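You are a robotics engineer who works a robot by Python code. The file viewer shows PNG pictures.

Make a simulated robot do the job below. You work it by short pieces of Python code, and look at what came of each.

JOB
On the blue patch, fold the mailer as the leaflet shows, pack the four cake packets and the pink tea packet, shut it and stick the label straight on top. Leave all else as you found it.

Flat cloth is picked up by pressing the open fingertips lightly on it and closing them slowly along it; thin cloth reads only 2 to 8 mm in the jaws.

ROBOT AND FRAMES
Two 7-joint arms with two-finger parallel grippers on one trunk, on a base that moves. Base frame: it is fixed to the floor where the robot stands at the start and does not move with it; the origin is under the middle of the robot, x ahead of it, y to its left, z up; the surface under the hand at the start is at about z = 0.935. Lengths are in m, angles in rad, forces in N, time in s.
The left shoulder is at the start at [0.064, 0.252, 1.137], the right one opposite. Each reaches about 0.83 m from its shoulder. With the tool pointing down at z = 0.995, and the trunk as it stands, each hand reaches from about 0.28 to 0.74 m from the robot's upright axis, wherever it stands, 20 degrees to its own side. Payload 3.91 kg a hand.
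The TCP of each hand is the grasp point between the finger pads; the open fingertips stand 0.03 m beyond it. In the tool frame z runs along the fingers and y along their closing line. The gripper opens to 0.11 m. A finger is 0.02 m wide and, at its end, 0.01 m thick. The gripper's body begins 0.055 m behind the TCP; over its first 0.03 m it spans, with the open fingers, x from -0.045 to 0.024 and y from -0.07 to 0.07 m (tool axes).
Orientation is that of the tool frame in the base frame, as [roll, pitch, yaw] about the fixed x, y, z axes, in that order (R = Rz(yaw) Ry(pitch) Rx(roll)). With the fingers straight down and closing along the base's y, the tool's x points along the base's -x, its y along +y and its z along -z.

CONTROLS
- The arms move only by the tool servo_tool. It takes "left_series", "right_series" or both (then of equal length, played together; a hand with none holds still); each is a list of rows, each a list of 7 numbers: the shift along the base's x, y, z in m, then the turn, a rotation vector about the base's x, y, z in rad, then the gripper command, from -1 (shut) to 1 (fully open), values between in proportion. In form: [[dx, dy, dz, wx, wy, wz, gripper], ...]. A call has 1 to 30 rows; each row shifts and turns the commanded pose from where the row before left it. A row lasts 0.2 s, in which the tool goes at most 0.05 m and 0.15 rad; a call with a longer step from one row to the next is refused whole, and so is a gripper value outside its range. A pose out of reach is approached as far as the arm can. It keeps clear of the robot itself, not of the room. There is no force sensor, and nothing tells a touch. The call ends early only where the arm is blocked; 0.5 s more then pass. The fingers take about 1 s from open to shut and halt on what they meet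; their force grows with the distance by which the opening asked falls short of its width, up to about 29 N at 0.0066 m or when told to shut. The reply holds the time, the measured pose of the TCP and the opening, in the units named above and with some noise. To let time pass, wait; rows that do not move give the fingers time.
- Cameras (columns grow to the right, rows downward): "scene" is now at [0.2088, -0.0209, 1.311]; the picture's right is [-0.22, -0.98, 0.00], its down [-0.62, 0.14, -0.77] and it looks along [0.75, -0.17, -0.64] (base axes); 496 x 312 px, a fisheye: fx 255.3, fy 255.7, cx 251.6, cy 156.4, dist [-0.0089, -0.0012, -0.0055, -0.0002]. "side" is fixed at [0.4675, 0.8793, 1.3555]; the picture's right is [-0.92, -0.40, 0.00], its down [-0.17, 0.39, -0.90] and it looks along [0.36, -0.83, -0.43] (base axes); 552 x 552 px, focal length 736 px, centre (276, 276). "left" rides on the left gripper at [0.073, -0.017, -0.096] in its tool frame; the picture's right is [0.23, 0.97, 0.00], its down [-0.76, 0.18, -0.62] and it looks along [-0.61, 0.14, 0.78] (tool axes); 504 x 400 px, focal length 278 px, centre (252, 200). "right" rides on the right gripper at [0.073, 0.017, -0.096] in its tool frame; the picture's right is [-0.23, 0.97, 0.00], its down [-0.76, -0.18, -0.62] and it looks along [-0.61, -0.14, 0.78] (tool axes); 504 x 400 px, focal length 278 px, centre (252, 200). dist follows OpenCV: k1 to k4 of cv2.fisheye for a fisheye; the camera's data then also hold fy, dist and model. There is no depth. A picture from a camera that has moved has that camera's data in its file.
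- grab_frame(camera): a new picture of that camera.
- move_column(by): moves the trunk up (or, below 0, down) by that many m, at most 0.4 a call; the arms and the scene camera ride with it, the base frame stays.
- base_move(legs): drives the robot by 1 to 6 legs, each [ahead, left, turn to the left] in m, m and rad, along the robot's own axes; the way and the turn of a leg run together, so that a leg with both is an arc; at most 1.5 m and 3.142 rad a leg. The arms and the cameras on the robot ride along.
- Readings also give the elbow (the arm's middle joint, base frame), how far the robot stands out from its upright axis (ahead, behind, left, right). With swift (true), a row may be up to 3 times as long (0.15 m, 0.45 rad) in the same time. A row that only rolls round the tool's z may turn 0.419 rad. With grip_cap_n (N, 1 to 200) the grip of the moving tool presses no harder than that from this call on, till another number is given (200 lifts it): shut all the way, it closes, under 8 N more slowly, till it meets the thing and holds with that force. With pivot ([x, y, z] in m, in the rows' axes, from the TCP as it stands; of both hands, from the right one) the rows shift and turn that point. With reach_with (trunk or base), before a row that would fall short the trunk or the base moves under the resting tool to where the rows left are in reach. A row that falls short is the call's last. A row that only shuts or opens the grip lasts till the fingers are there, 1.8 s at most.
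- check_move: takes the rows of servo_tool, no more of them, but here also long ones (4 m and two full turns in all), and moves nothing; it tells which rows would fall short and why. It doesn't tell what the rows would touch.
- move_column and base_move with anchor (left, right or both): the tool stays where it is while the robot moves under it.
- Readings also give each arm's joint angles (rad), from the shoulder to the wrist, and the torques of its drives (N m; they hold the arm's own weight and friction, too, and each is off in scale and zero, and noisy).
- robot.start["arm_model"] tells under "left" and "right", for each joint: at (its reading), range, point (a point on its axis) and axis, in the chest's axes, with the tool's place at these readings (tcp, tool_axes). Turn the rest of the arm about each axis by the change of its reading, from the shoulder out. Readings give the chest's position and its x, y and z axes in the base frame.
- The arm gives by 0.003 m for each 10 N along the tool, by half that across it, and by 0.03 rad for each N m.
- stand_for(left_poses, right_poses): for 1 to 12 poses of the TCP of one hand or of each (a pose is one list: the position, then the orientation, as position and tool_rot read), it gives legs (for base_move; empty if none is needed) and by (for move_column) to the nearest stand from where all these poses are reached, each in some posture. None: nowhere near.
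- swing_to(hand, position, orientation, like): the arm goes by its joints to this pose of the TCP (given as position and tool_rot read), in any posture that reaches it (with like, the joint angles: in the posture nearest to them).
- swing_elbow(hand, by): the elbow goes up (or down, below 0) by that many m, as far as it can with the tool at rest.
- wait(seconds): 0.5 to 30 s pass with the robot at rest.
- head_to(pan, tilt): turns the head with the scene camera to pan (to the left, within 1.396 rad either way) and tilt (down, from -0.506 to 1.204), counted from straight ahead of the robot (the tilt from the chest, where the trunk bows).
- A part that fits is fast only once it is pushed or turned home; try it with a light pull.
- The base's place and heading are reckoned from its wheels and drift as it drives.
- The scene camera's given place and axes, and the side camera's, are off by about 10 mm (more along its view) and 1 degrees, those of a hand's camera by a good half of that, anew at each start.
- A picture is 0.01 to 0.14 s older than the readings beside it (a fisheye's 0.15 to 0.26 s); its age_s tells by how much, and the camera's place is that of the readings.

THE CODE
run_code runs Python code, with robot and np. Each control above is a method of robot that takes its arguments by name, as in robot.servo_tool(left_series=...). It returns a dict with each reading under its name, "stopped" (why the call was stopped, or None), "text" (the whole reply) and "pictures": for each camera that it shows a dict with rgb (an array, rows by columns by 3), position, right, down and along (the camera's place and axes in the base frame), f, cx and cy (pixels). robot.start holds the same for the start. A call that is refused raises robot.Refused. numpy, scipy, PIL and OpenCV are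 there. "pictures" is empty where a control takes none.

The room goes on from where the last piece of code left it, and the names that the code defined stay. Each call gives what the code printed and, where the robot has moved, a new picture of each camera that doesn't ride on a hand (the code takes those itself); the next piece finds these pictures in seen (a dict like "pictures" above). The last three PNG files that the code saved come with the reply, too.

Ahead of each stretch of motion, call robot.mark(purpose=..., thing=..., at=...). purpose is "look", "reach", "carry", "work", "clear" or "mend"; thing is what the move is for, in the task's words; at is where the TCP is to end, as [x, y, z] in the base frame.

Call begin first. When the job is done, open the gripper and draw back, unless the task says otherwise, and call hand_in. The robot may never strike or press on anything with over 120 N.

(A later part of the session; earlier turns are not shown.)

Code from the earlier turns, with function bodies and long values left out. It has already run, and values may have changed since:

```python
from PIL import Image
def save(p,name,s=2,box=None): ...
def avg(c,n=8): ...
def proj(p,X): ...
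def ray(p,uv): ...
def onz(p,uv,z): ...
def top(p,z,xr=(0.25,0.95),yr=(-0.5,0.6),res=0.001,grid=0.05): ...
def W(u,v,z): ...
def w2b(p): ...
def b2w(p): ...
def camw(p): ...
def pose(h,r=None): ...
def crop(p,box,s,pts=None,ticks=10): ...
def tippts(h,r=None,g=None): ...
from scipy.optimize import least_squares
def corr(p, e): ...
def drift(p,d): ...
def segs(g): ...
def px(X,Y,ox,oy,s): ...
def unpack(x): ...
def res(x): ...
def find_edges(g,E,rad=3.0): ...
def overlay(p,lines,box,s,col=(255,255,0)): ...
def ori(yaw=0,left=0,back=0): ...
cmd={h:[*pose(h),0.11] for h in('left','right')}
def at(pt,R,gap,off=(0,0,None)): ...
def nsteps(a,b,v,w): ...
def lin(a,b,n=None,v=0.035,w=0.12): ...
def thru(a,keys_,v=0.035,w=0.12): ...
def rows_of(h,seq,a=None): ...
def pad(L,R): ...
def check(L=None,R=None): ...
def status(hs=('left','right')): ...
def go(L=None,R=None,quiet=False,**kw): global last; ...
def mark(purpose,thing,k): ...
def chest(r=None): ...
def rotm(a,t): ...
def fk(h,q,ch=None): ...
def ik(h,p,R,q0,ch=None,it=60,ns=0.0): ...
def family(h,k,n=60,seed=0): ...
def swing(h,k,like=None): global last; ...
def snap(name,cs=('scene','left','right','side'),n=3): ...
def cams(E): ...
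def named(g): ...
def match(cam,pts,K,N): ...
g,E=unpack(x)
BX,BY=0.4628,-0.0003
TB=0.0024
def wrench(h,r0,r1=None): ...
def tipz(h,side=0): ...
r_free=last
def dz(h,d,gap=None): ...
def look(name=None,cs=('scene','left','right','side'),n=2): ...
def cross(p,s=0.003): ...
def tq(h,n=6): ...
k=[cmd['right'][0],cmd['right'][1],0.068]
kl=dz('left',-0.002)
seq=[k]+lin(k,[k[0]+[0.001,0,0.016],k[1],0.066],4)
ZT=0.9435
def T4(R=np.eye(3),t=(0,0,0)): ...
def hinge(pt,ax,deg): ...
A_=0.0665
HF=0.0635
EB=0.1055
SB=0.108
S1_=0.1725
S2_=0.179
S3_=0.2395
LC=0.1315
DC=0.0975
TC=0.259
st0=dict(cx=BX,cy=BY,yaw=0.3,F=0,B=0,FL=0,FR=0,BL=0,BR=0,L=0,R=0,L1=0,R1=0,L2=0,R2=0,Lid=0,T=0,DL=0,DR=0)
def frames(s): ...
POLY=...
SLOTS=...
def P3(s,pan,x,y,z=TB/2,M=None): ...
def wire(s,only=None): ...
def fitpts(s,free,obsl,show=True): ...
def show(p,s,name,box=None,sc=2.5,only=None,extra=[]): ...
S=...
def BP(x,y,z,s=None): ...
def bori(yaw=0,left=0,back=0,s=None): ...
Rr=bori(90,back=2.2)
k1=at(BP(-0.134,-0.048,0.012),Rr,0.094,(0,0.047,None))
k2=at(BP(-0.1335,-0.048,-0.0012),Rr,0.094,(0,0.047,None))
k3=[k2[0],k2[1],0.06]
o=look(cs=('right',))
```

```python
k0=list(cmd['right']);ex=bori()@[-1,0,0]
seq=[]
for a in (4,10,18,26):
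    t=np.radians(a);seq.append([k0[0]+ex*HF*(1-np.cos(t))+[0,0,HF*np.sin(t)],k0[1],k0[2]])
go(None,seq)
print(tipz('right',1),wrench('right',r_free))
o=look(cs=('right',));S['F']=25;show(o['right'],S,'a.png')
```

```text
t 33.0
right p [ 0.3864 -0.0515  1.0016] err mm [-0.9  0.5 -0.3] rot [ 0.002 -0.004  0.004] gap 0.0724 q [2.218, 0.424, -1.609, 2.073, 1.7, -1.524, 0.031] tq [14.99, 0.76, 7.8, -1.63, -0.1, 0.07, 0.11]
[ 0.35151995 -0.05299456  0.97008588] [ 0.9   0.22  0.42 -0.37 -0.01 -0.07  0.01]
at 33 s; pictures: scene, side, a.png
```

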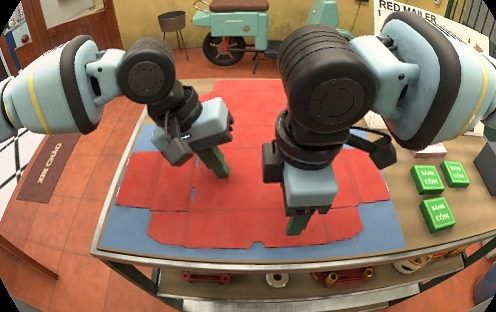

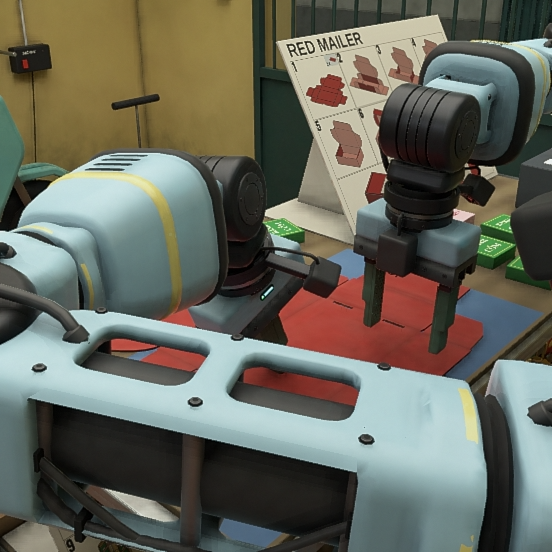

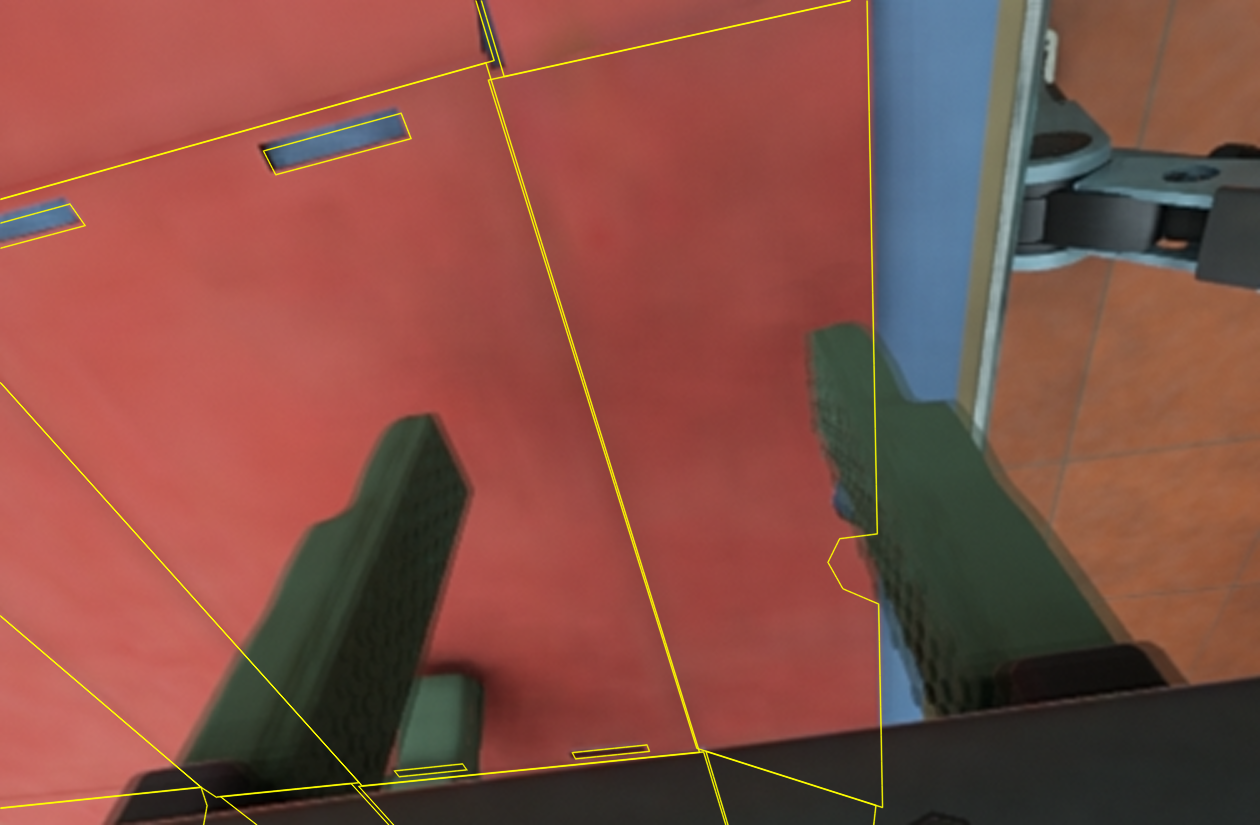

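```python
S['F']=0
Rr=bori(90,back=2.2)
k1=at(BP(-0.134,-0.045,0.012),Rr,0.094,(0,0.047,None))
k2=at(BP(-0.1325,-0.045,-0.003),Rr,0.094,(0,0.047,None))
mark('mend','mailer front wall',k2)
go([dz('left',-0.0035)],[k1,k1]+lin(k1,k2,3),grip_cap_n=30)
print(tipz('right',1),BP(-0.13,-0.045,0))
mark('work','mailer front wall',k2)
k3=[k2[0],k2[1],0.06]
go(None,[k3],grip_cap_n=5)
print(tipz('right',1))
oa=look(cs=('right','side'))
go(None,lin(k3,[k3[0]+[0,0,0.008],k3[1],k3[2]],4))
print(tipz('right',1))
o=look(cs=('right','side'));show(oa['right'],S,'a.png',(200,40,480,260),4);show(o['right'],S,'b.png',(200,40,480,260),4)
Image.fromarray(np.hstack([crop(q['side'],(420,300,500,390),8) for q in(oa,o)])).save('c.png')
```

```text
t 34.8
left p [0.4693 0.0616 0.9752] err mm [ 1.5 -0.2  9.8] rot [-0.006 -0.008 -0.003] gap 0.0 q [2.119, 0.607, -1.658, 1.89, 1.747, -1.138, 1.246] tq [8.77, -0.23, 0.67, 1.6, -0.4, -0.77, 0.16]
right p [ 0.381  -0.0491  0.9762] err mm [-0.8  0.2  3.9] rot [-0.001  0.008  0.003] gap 0.0942 q [2.18, 0.414, -1.655, 2.087, 1.651, -1.484, 0.051] tq [11.5, -0.26, 5.22, -1.12, -0.19, 0.11, 0.03]
[ 0.33484999 -0.05109163  0.94477336] [ 0.3384861  -0.05096874  0.9435    ]
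t 40.0
right p [ 0.3799 -0.049   0.9753] err mm [-1.9  0.2  3. ] rot [-0.001  0.008  0.005] gap 0.085 q [2.182, 0.414, -1.655, 2.091, 1.653, -1.484, 0.054] tq [12.52, 0.61, 5.21, -2.38, -1.04, 0.15, 0.02]
[ 0.33837128 -0.05092814  0.94401407]
t 43.1
right p [ 0.3787 -0.0499  0.9805] err mm [-3.1 -0.6  0.2] rot [-0.008  0.005  0.006] gap 0.0808 q [2.189, 0.412, -1.648, 2.091, 1.662, -1.496, 0.054] tq [16.31, 0.95, 9.04, -4.04, -1.48, 0.46, 0.09]
[ 0.33935317 -0.05192833  0.94920042]
at 45 s; pictures: scene, side, a.png, b.png, c.png
```

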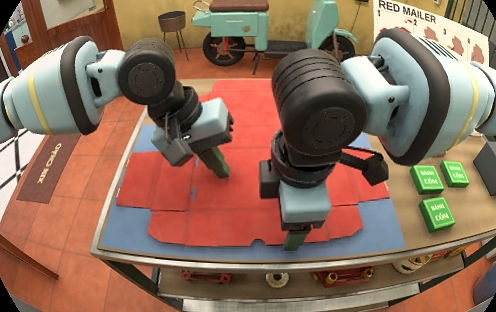

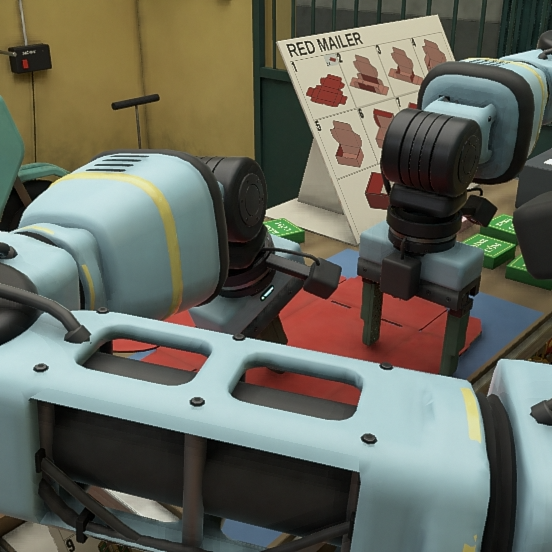

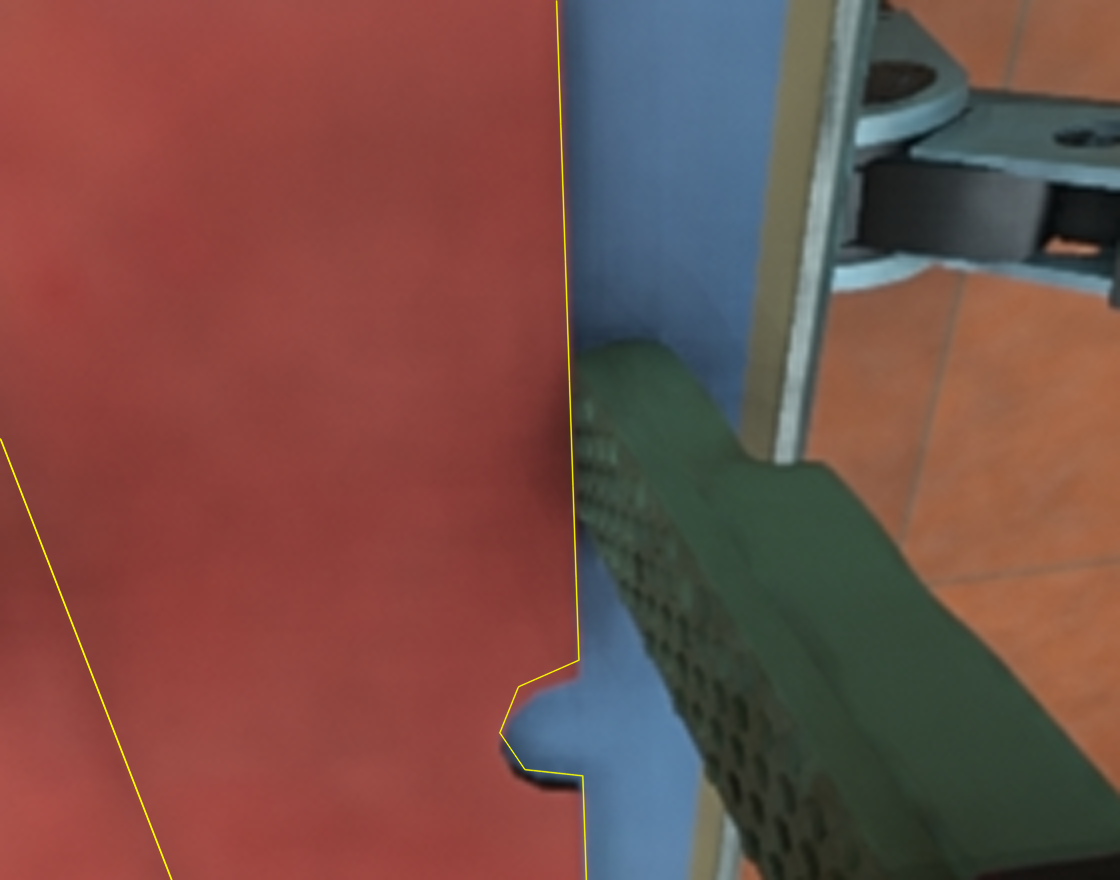

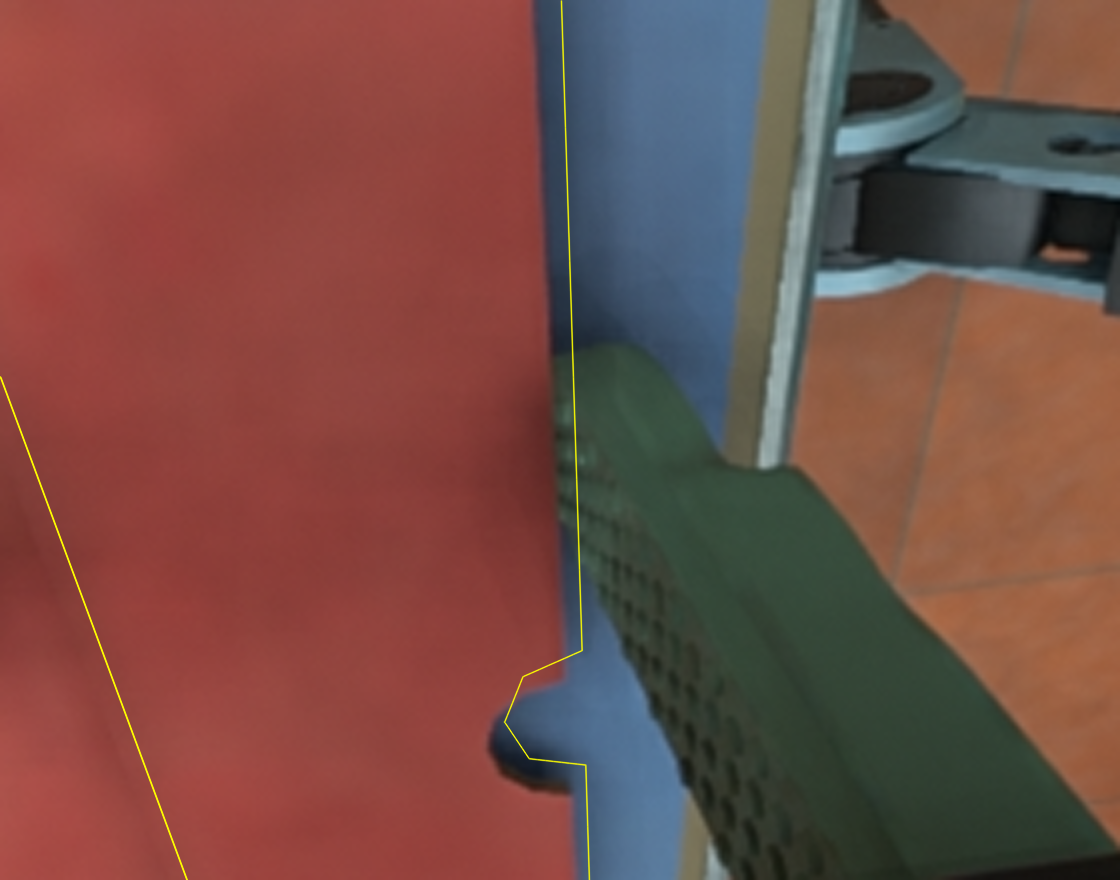

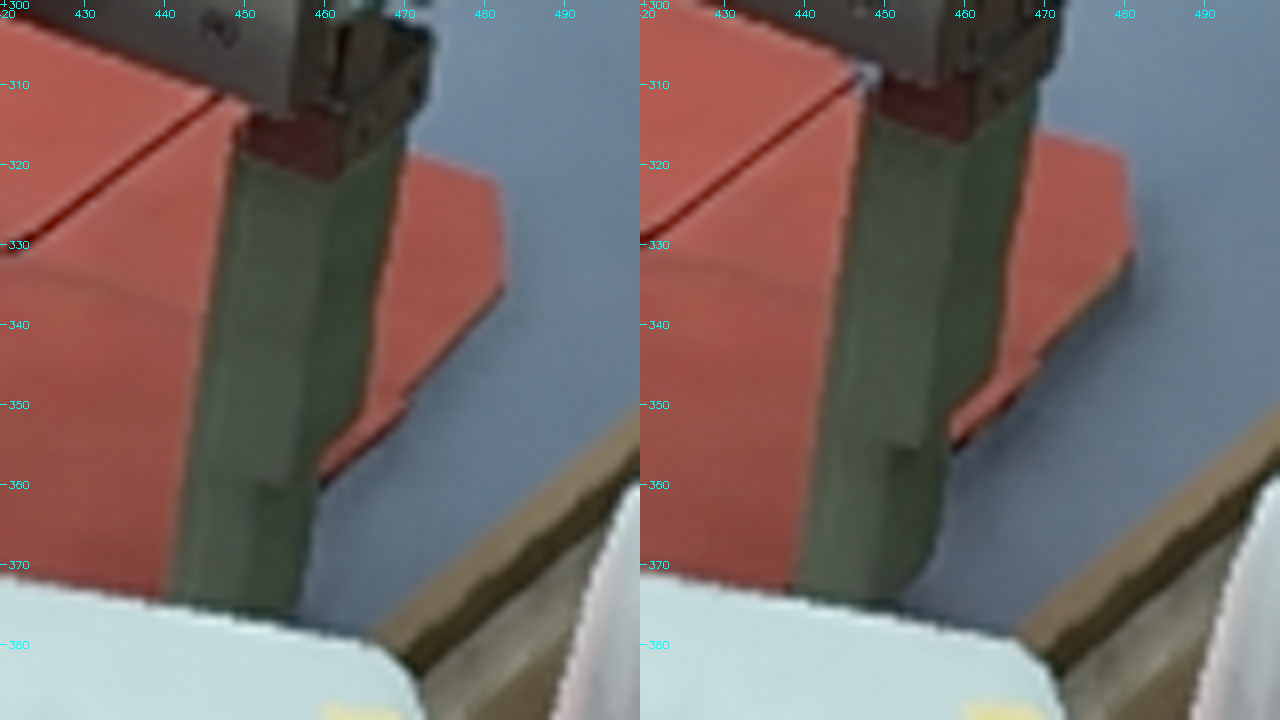

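```python
k0=list(cmd['right']);ex=bori()@[-1,0,0];ex=-ex if ex[0]<0 else ex
print(ex)
t0=np.radians(5);seq=[]
for a in (7,9,11.5,14,17,20,24,28,32,36,40):
    t=np.radians(a);seq.append([k0[0]+ex*HF*(np.cos(t0)-np.cos(t))+[0,0,HF*(np.sin(t)-np.sin(t0))],k0[1],k0[2]])
go(None,seq)
print(tipz('right',1))
o=look();S['F']=40;show(o['right'],S,'a.png');show(o['left'],S,'b.png')
```

```text
[0.99918882 0.04027041 0.        ]
t 49.5
right p [ 0.393  -0.0493  1.0149] err mm [-3.3 -0.7 -0.7] rot [-0.009  0.007  0.006] gap 0.0807 q [2.234, 0.412, -1.592, 2.028, 1.737, -1.552, -0.005] tq [16.82, 0.9, 9.44, -3.75, -1.31, 0.91, 0.27]
[ 0.35366048 -0.05140037  0.98368108]
at 51 s; pictures: scene, side, a.png, b.png
```

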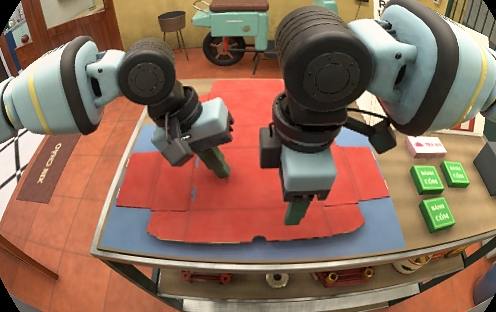

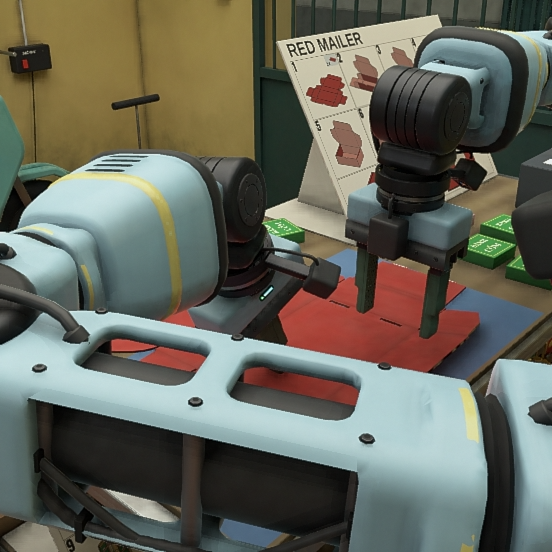

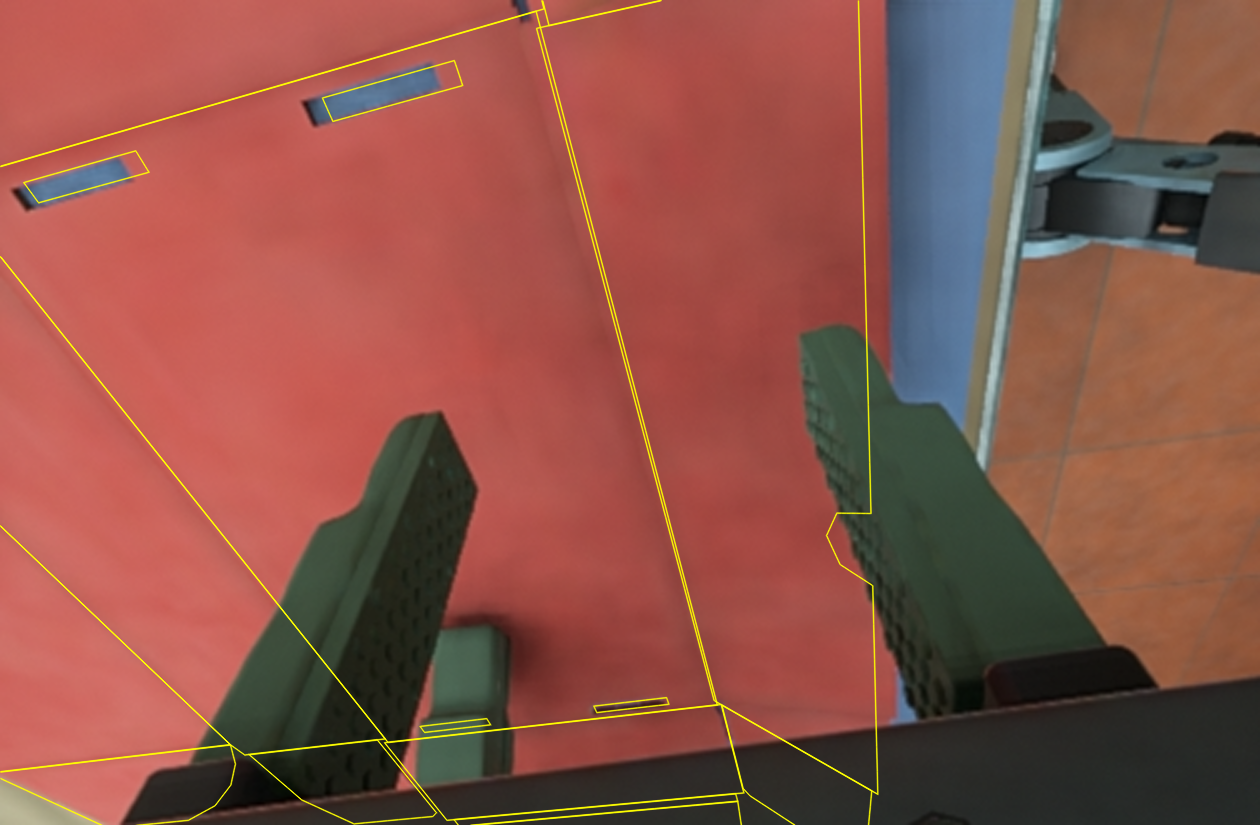

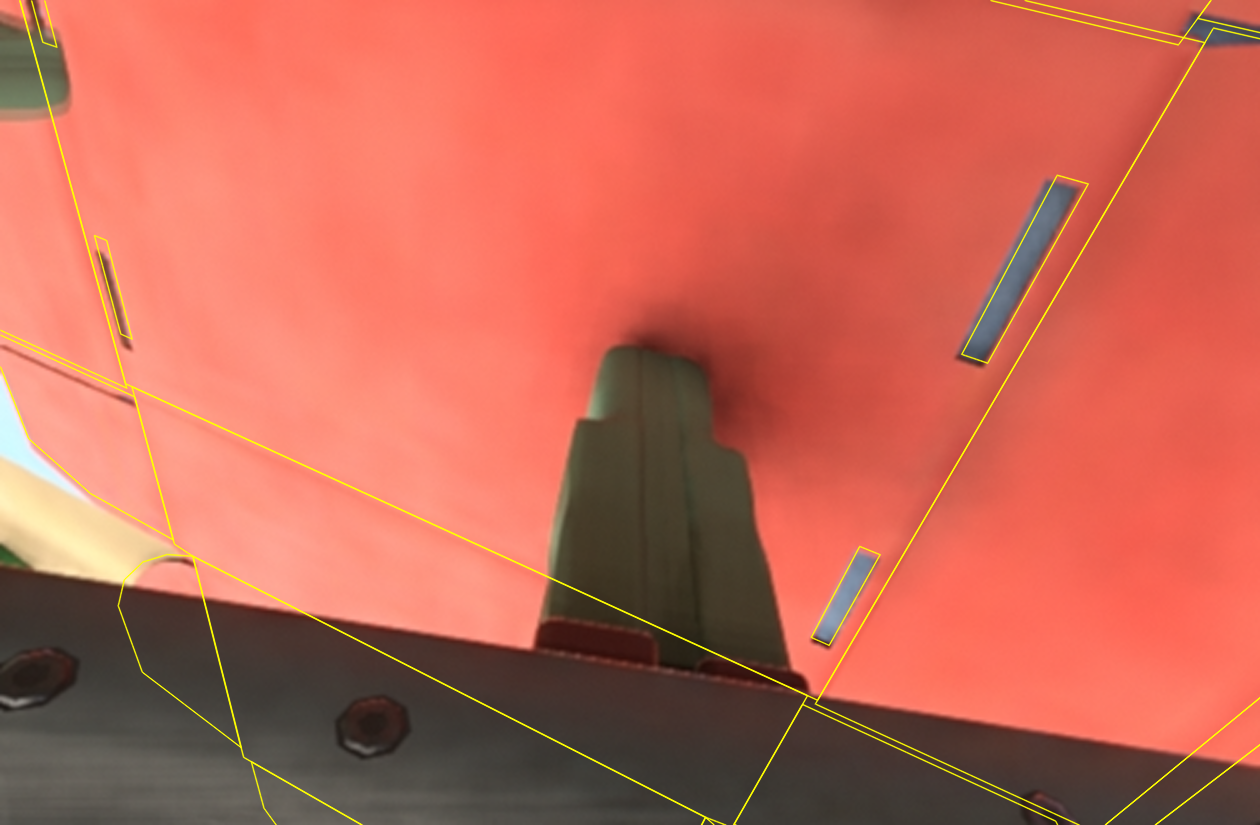

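```python
last=robot.wait(seconds=0.5);status()
o=look()
Image.fromarray(crop(o['scene'],(130,185,380,260),6)).save('a.png')
Image.fromarray(crop(o['side'],(370,270,500,390),8)).save('b.png')
save(o['right'],'c.png',2.5,(0,0,504,330))
```

```text
left p [0.4695 0.0599 0.9759] err mm [ 1.7 -1.9 10.5] rot [-0.01  -0.009 -0.001] gap 0.0 q [2.119, 0.607, -1.658, 1.89, 1.745, -1.138, 1.248] tq [8.98, -0.18, 0.64, 2.22, -0.05, -0.97, 0.16]
right p [ 0.3965 -0.0486  1.0159] err mm [0.1 0.  0.3] rot [ 0.    -0.002  0.003] gap 0.0613 q [2.232, 0.414, -1.59, 2.028, 1.726, -1.545, -0.002] tq [14.8, -0.11, 7.92, -1.95, -0.02, 0.06, 0.03]
at 51 s; pictures: scene, side, a.png, b.png, c.png
```

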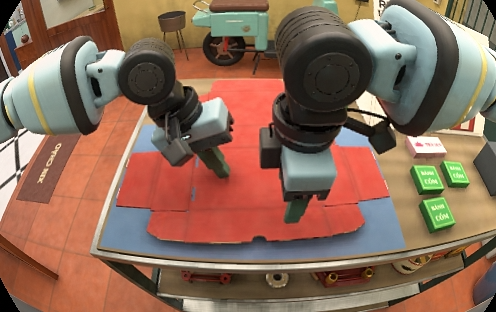

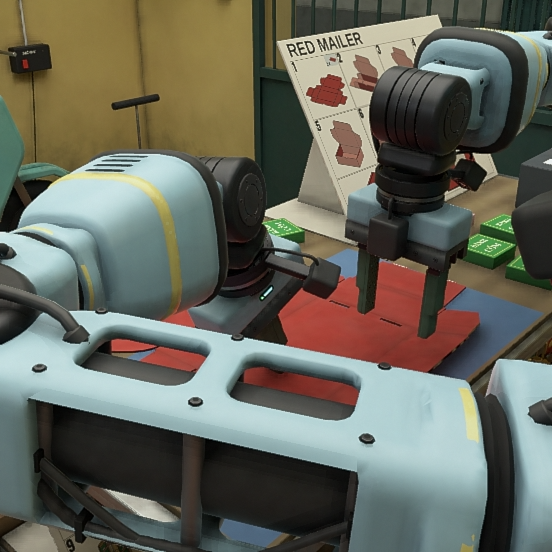

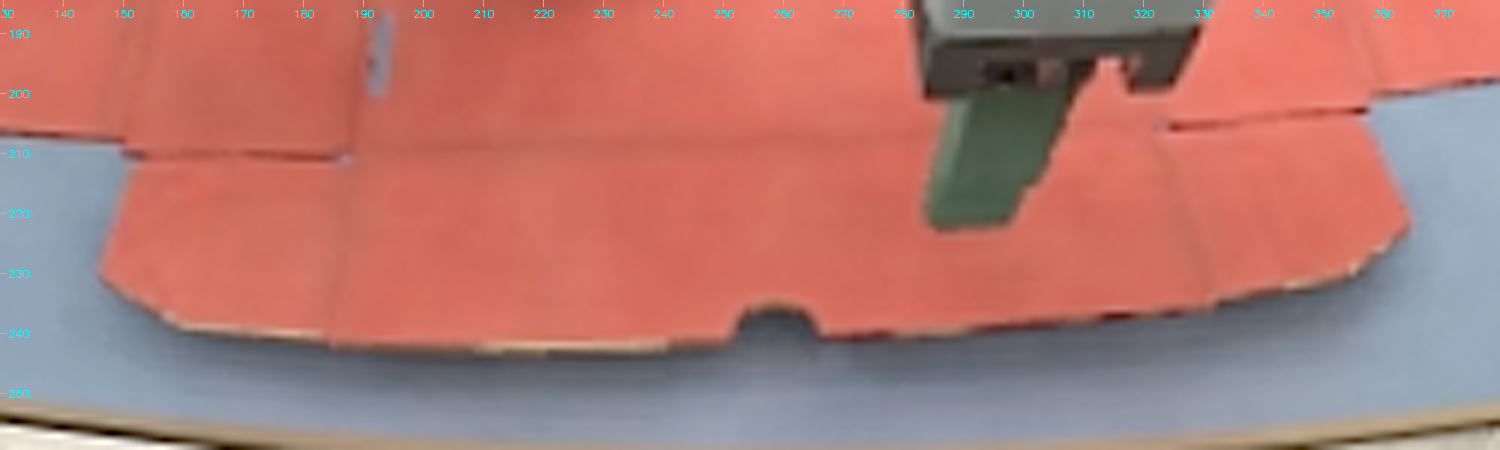

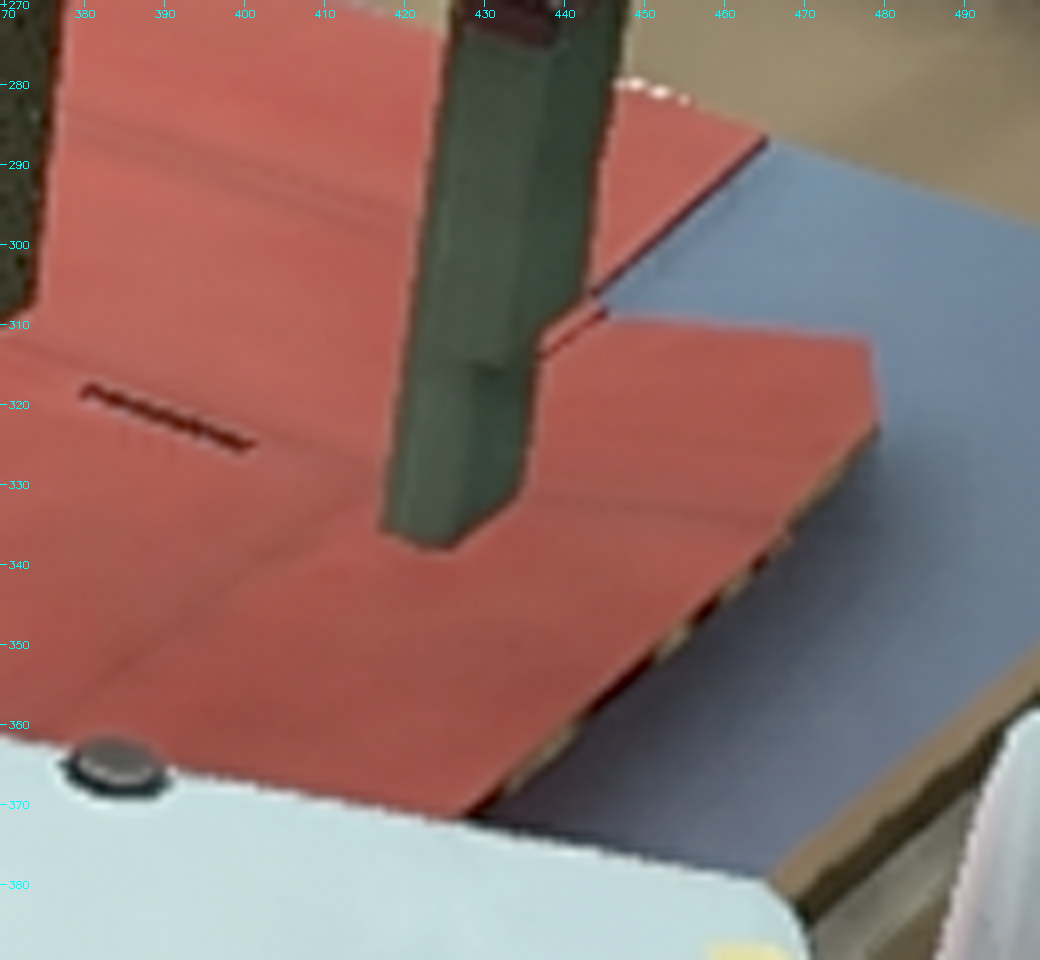

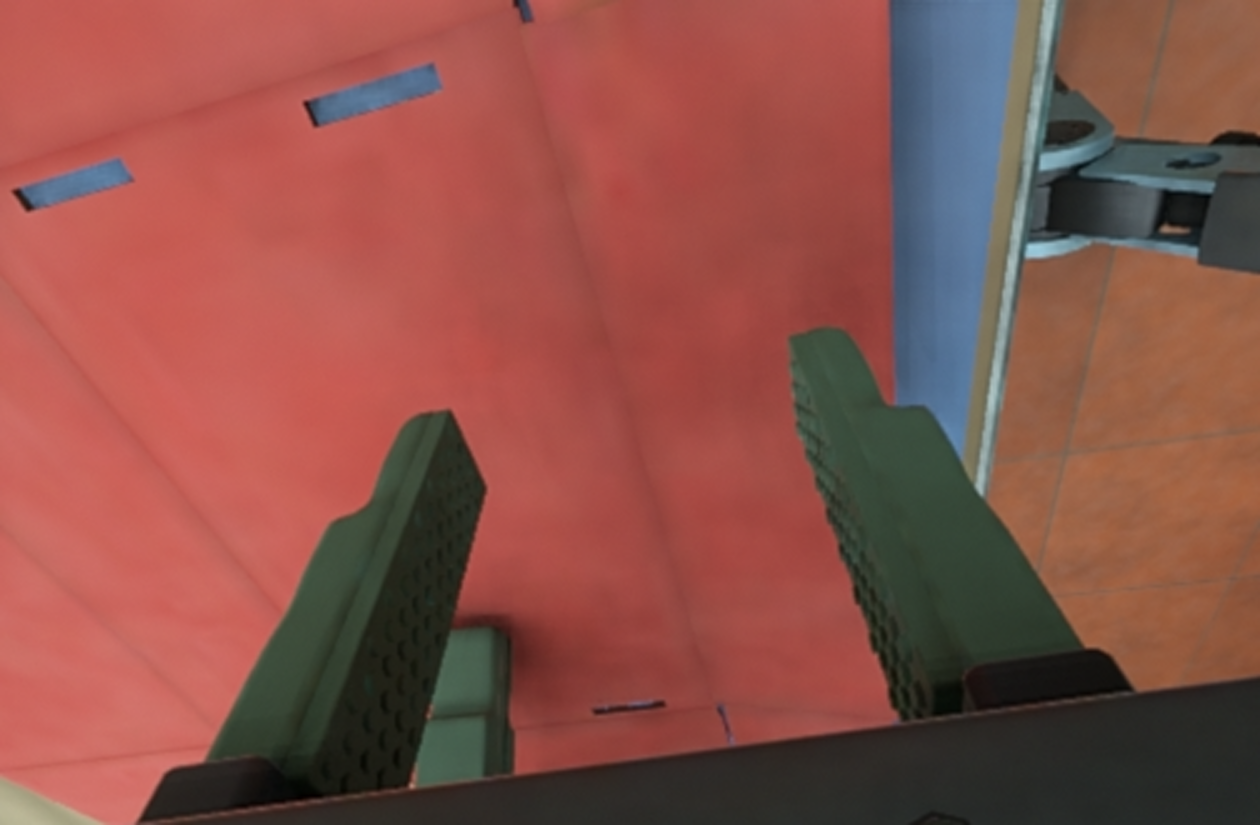

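```python
def Q(c,ox,oy,s): return lambda pan,q,X,Y:(c,pan,q,np.array(px(X,Y,ox,oy,s)))
a=Q(o['scene'],130,185,6);b=Q(o['side'],370,270,8);c=Q(o['right'],0,0,2.5)
S['F']=15
S=fitpts(S,['cx','cy','yaw','F','FL','FR'],[a('FL',(-0.1125,0.168),100,273),a('FR',(-0.1125,-0.168),1410,220),a('F',(-0.119,0),775,304),a('F',(-0.13,EB),328,343),a('F',(-0.13,-EB),1212,303),
 b('FR',(-0.1125,-0.168),870,340),b('FR',(-0.1255,-0.1435),879,424),b('R2',(-0.061,-S3_),765,137),
 c('base',(-0.049,-0.1042),434,63),c('base',(-0.049,-0.100),442,89),c('base',(-0.0213,-0.1042),302,101),c('base',(0.0213,-0.1042),120,157),c('base',(0.049,-0.100),26,212),c('base',(-0.035,0.102),629,707)])
```

```text
{'cx': 0.4704, 'cy': -0.0017, 'yaw': 3.1692, 'F': 10.8542, 'FL': 2.541, 'FR': 0.441} [0.6, -0.2, 0.8, 0.6, 0.6, -0.5, 1.1, 0.2, 0.2, 0.4, 0.0, 0.1, 0.2, -0.4, -0.1, -1.6, -0.2, 0.3, 0.2, -0.2, 0.6, 0.8, 0.1, 0.5, -0.1, -0.4, -0.8, -0.4]
at 51 s; pictures: none, as the robot has not moved
```

```python
def force(h,q,dt,off=(0,0,0.03)):
    p,R,pts,J=fk(h,q);r_=R@np.array(off);Jv=J[:3]+np.cross(J[3:].T,r_).T
    w=1/np.array([.7,.5,.5,.5,.15,.15,.08])
    F=np.linalg.lstsq(-(Jv.T*w[:,None]),np.array(dt)*w,rcond=None)[0]
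    return np.round(F,1),np.round(-Jv.T@F-dt,2)
fr=np.array([14.8,0.2,7.9,-1.8,-0.05,0.06,0.05])
print(force('right',[2.234,0.412,-1.592,2.028,1.737,-1.552,-0.005],np.array([16.82,0.9,9.44,-3.75,-1.31,0.91,0.27])-fr,(0,.04,.03)))
print(force('right',[2.189,0.412,-1.648,2.091,1.662,-1.496,0.054],np.array([16.31,0.95,9.04,-4.04,-1.48,0.46,0.09])-np.array([14.4,0.2,7.6,-1.6,-0.05,0.06,0.05]),(0,.04,.03)))
print(force('right',[2.183,0.421,-1.653,2.098,1.653,-1.487,0.054],np.array([13.76,0.72,6.42,-2.33,-0.89,0.06,0.04])-np.array([14.0,0.2,7.3,-1.5,-0.05,0.06,0.05]),(0,.04,.03)))
print(force('left',last['left_joint angles'],np.array(last['left_joint torques'])-np.array([17.3,1.1,8.0,0.8,-0.2,0.3,0.15])))
```

```text
(array([-6. , -4. , -2.6]), array([-0.31, -0.46,  0.18, -0.26, -0.01, -0.02, -0.07]))
(array([-6.7, -2.4, -2.1]), array([-0.02,  0.04,  0.03,  0.09, -0.01, -0.02,  0.04]))
(array([-3.2, -0.2,  3.6]), array([-0.13, -0.06,  0.05, -0.1 ,  0.01, -0.02,  0.01]))
(array([ 2.2,  1.8, 18.8]), array([ 0.23, -0.24,  0.  ,  0.09, -0.04, -0.04, -0.01]))
at 51 s; pictures: none, as the robot has not moved
```

```python
def wall_tip(th,al,H=HF,s=0.010):
    "tip of the pushing pad, as (inward, up) from the hinge; wall at th, pad leaning out by al"
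    t,a=np.radians(th),np.radians(al);d=np.array([-np.cos(t),np.sin(t)]);nrm=np.array([-np.sin(t),-np.cos(t)])*TB/2
    u=np.array([-np.sin(a),np.cos(a)]) if th+al<90 else d
    return H*d+nrm-s*u+[0,TB/2]
Y=-0.055;gp=0.034
def fk_(th,al,s,back=0):
    w=wall_tip(th,al,s=s);return at(BP(-A_+w[0]-back,Y,w[1]),bori(90,back=al),gp,(0,gp/2,None))
k1=at(BP(-0.136,Y,0.024),bori(90,back=16),gp,(0,gp/2,None))
k2=fk_(11,18,0.009,0.005)
arc=[fk_(t,18 if t<70 else 18-(t-70)*0.15,0.009+max(0,min(0.004,(t-55)*0.0002))) for t in (11,16,23,31,40,50,60,70,80,90,100,108,115,121)]
seq=thru(cmd['right'],[k1+[3],k2+[3]])+arc
for k in seq[:3]: k[2]=gp
check(None,seq)
```

```text
CHECK: every row is in reach
at 51 s; pictures: scene, side
```

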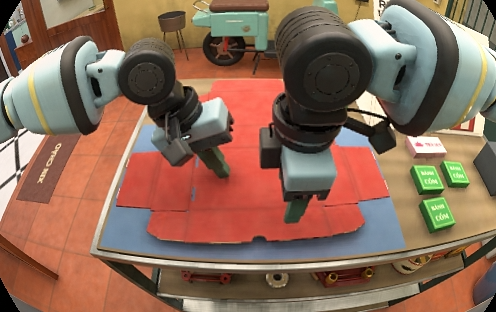

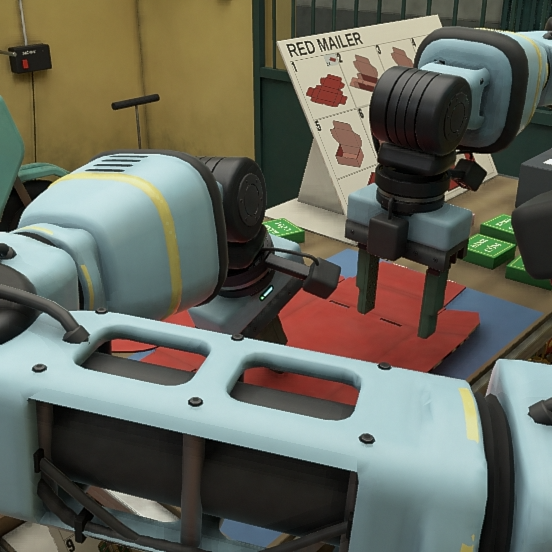

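```python
arc=[fk_(t,18 if t<70 else 18-(t-70)*0.15,0.009+max(0,min(0.004,(t-55)*0.0002)),-0.0025) for t in (11,16,23,31,40,50,60,70,80,90,100,108,115,121)]
mark('work','mailer front wall',arc[-1])
go(None,seq[:6]+arc[:7],grip_cap_n=30)
o=look(cs=('right',));S['F']=62;show(o['right'],S,'a.png')
print(force('right',last['right_joint angles'],np.array(last['right_joint torques'])-fr,(0,.017,.03)))
```

```text
t 54.3
right p [ 0.3844 -0.0633  1.0227] err mm [-2.4 -2.  -0.7] rot [-0.001  0.007  0.005] gap 0.0351 q [2.332, 0.459, -1.632, 2.253, 1.522, -1.508, 0.169] tq [14.34, 1.3, 7.72, -3.73, -1.08, -0.32, 0.05]
(array([-5.6,  0.4,  1.8]), array([ 0.75, -0.07, -0.35,  0.36, -0.04,  0.03, -0.01]))
at 54 s; pictures: scene, side, a.png
```

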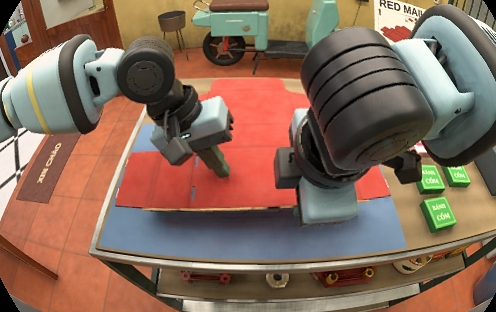

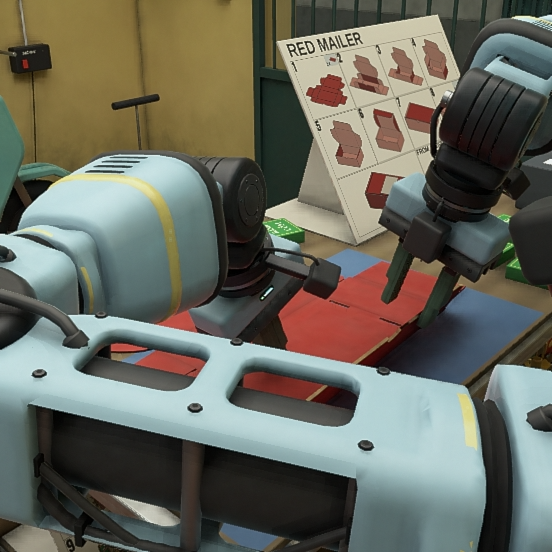

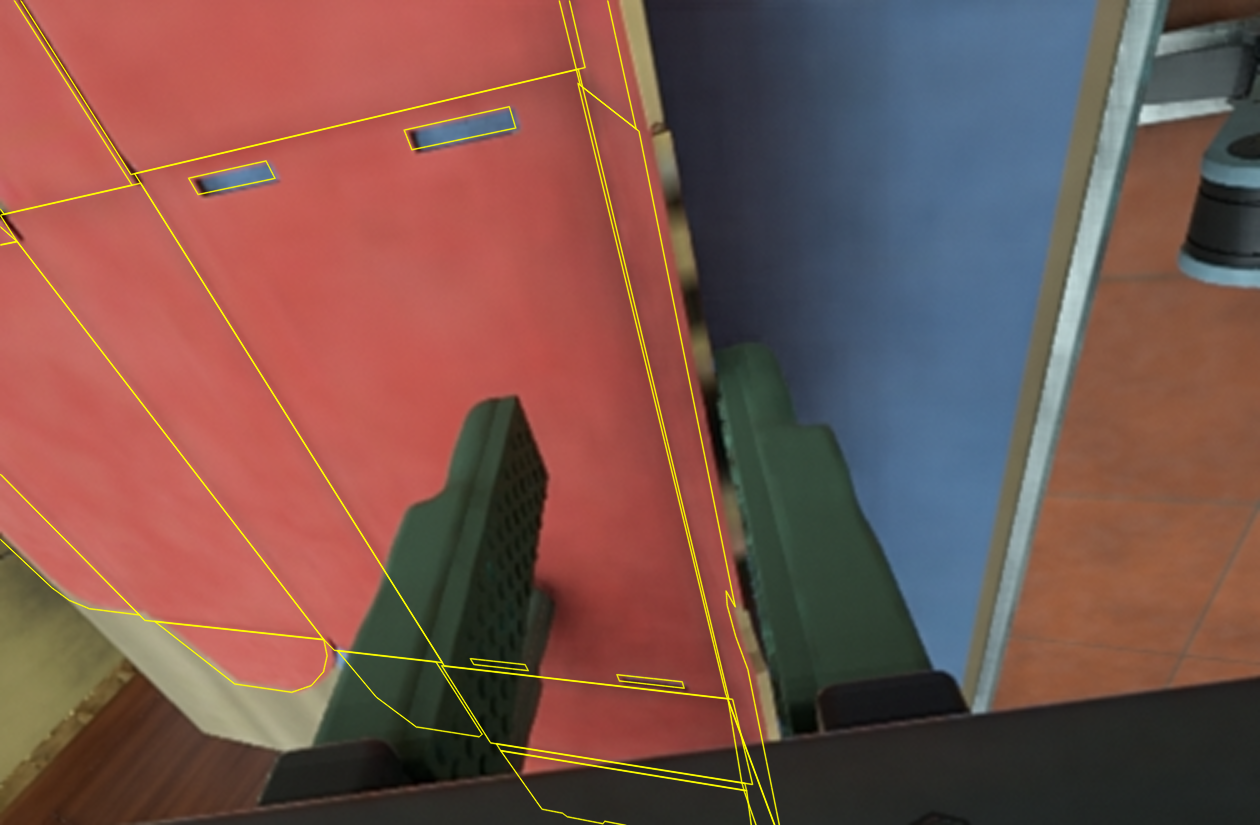

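```python
go(None,arc[7:])
oa=look(cs=('right','side'));S['F']=121;show(oa['right'],S,'a.png')
print(force('right',last['right_joint angles'],np.array(last['right_joint torques'])-fr,(0,.017,.03)))
back=[fk_(t,12,0.013) for t in (105,90,78)]
go(None,back)
o=look();S['F']=90;show(o['right'],S,'b.png');show(o['side'],S,'c.png',(250,230,520,420),5)
```

```text
t 56.2
right p [ 0.4448 -0.0587  1.023 ] err mm [-1.  -0.6  1.8] rot [0.003 0.006 0.003] gap 0.0348 q [2.272, 0.447, -1.621, 1.972, 1.618, -1.515, -0.105] tq [15.51, 0.71, 7.83, -3.49, -1.03, -0.08, -0.01]
(array([-4.4,  0.6,  0.1]), array([-0.06,  0.51,  0.03,  0.31, -0.  ,  0.05,  0.05]))
t 57.1
right p [ 0.4064 -0.0611  1.0279] err mm [ 0.6 -0.8  1.2] rot [ 0.    -0.002  0.003] gap 0.0342 q [2.279, 0.461, -1.613, 2.124, 1.593, -1.518, 0.033] tq [13.9, 0.73, 7.67, -2.4, -0.13, 0.03, -0.01]
at 57 s; pictures: scene, side, a.png, b.png, c.png
```

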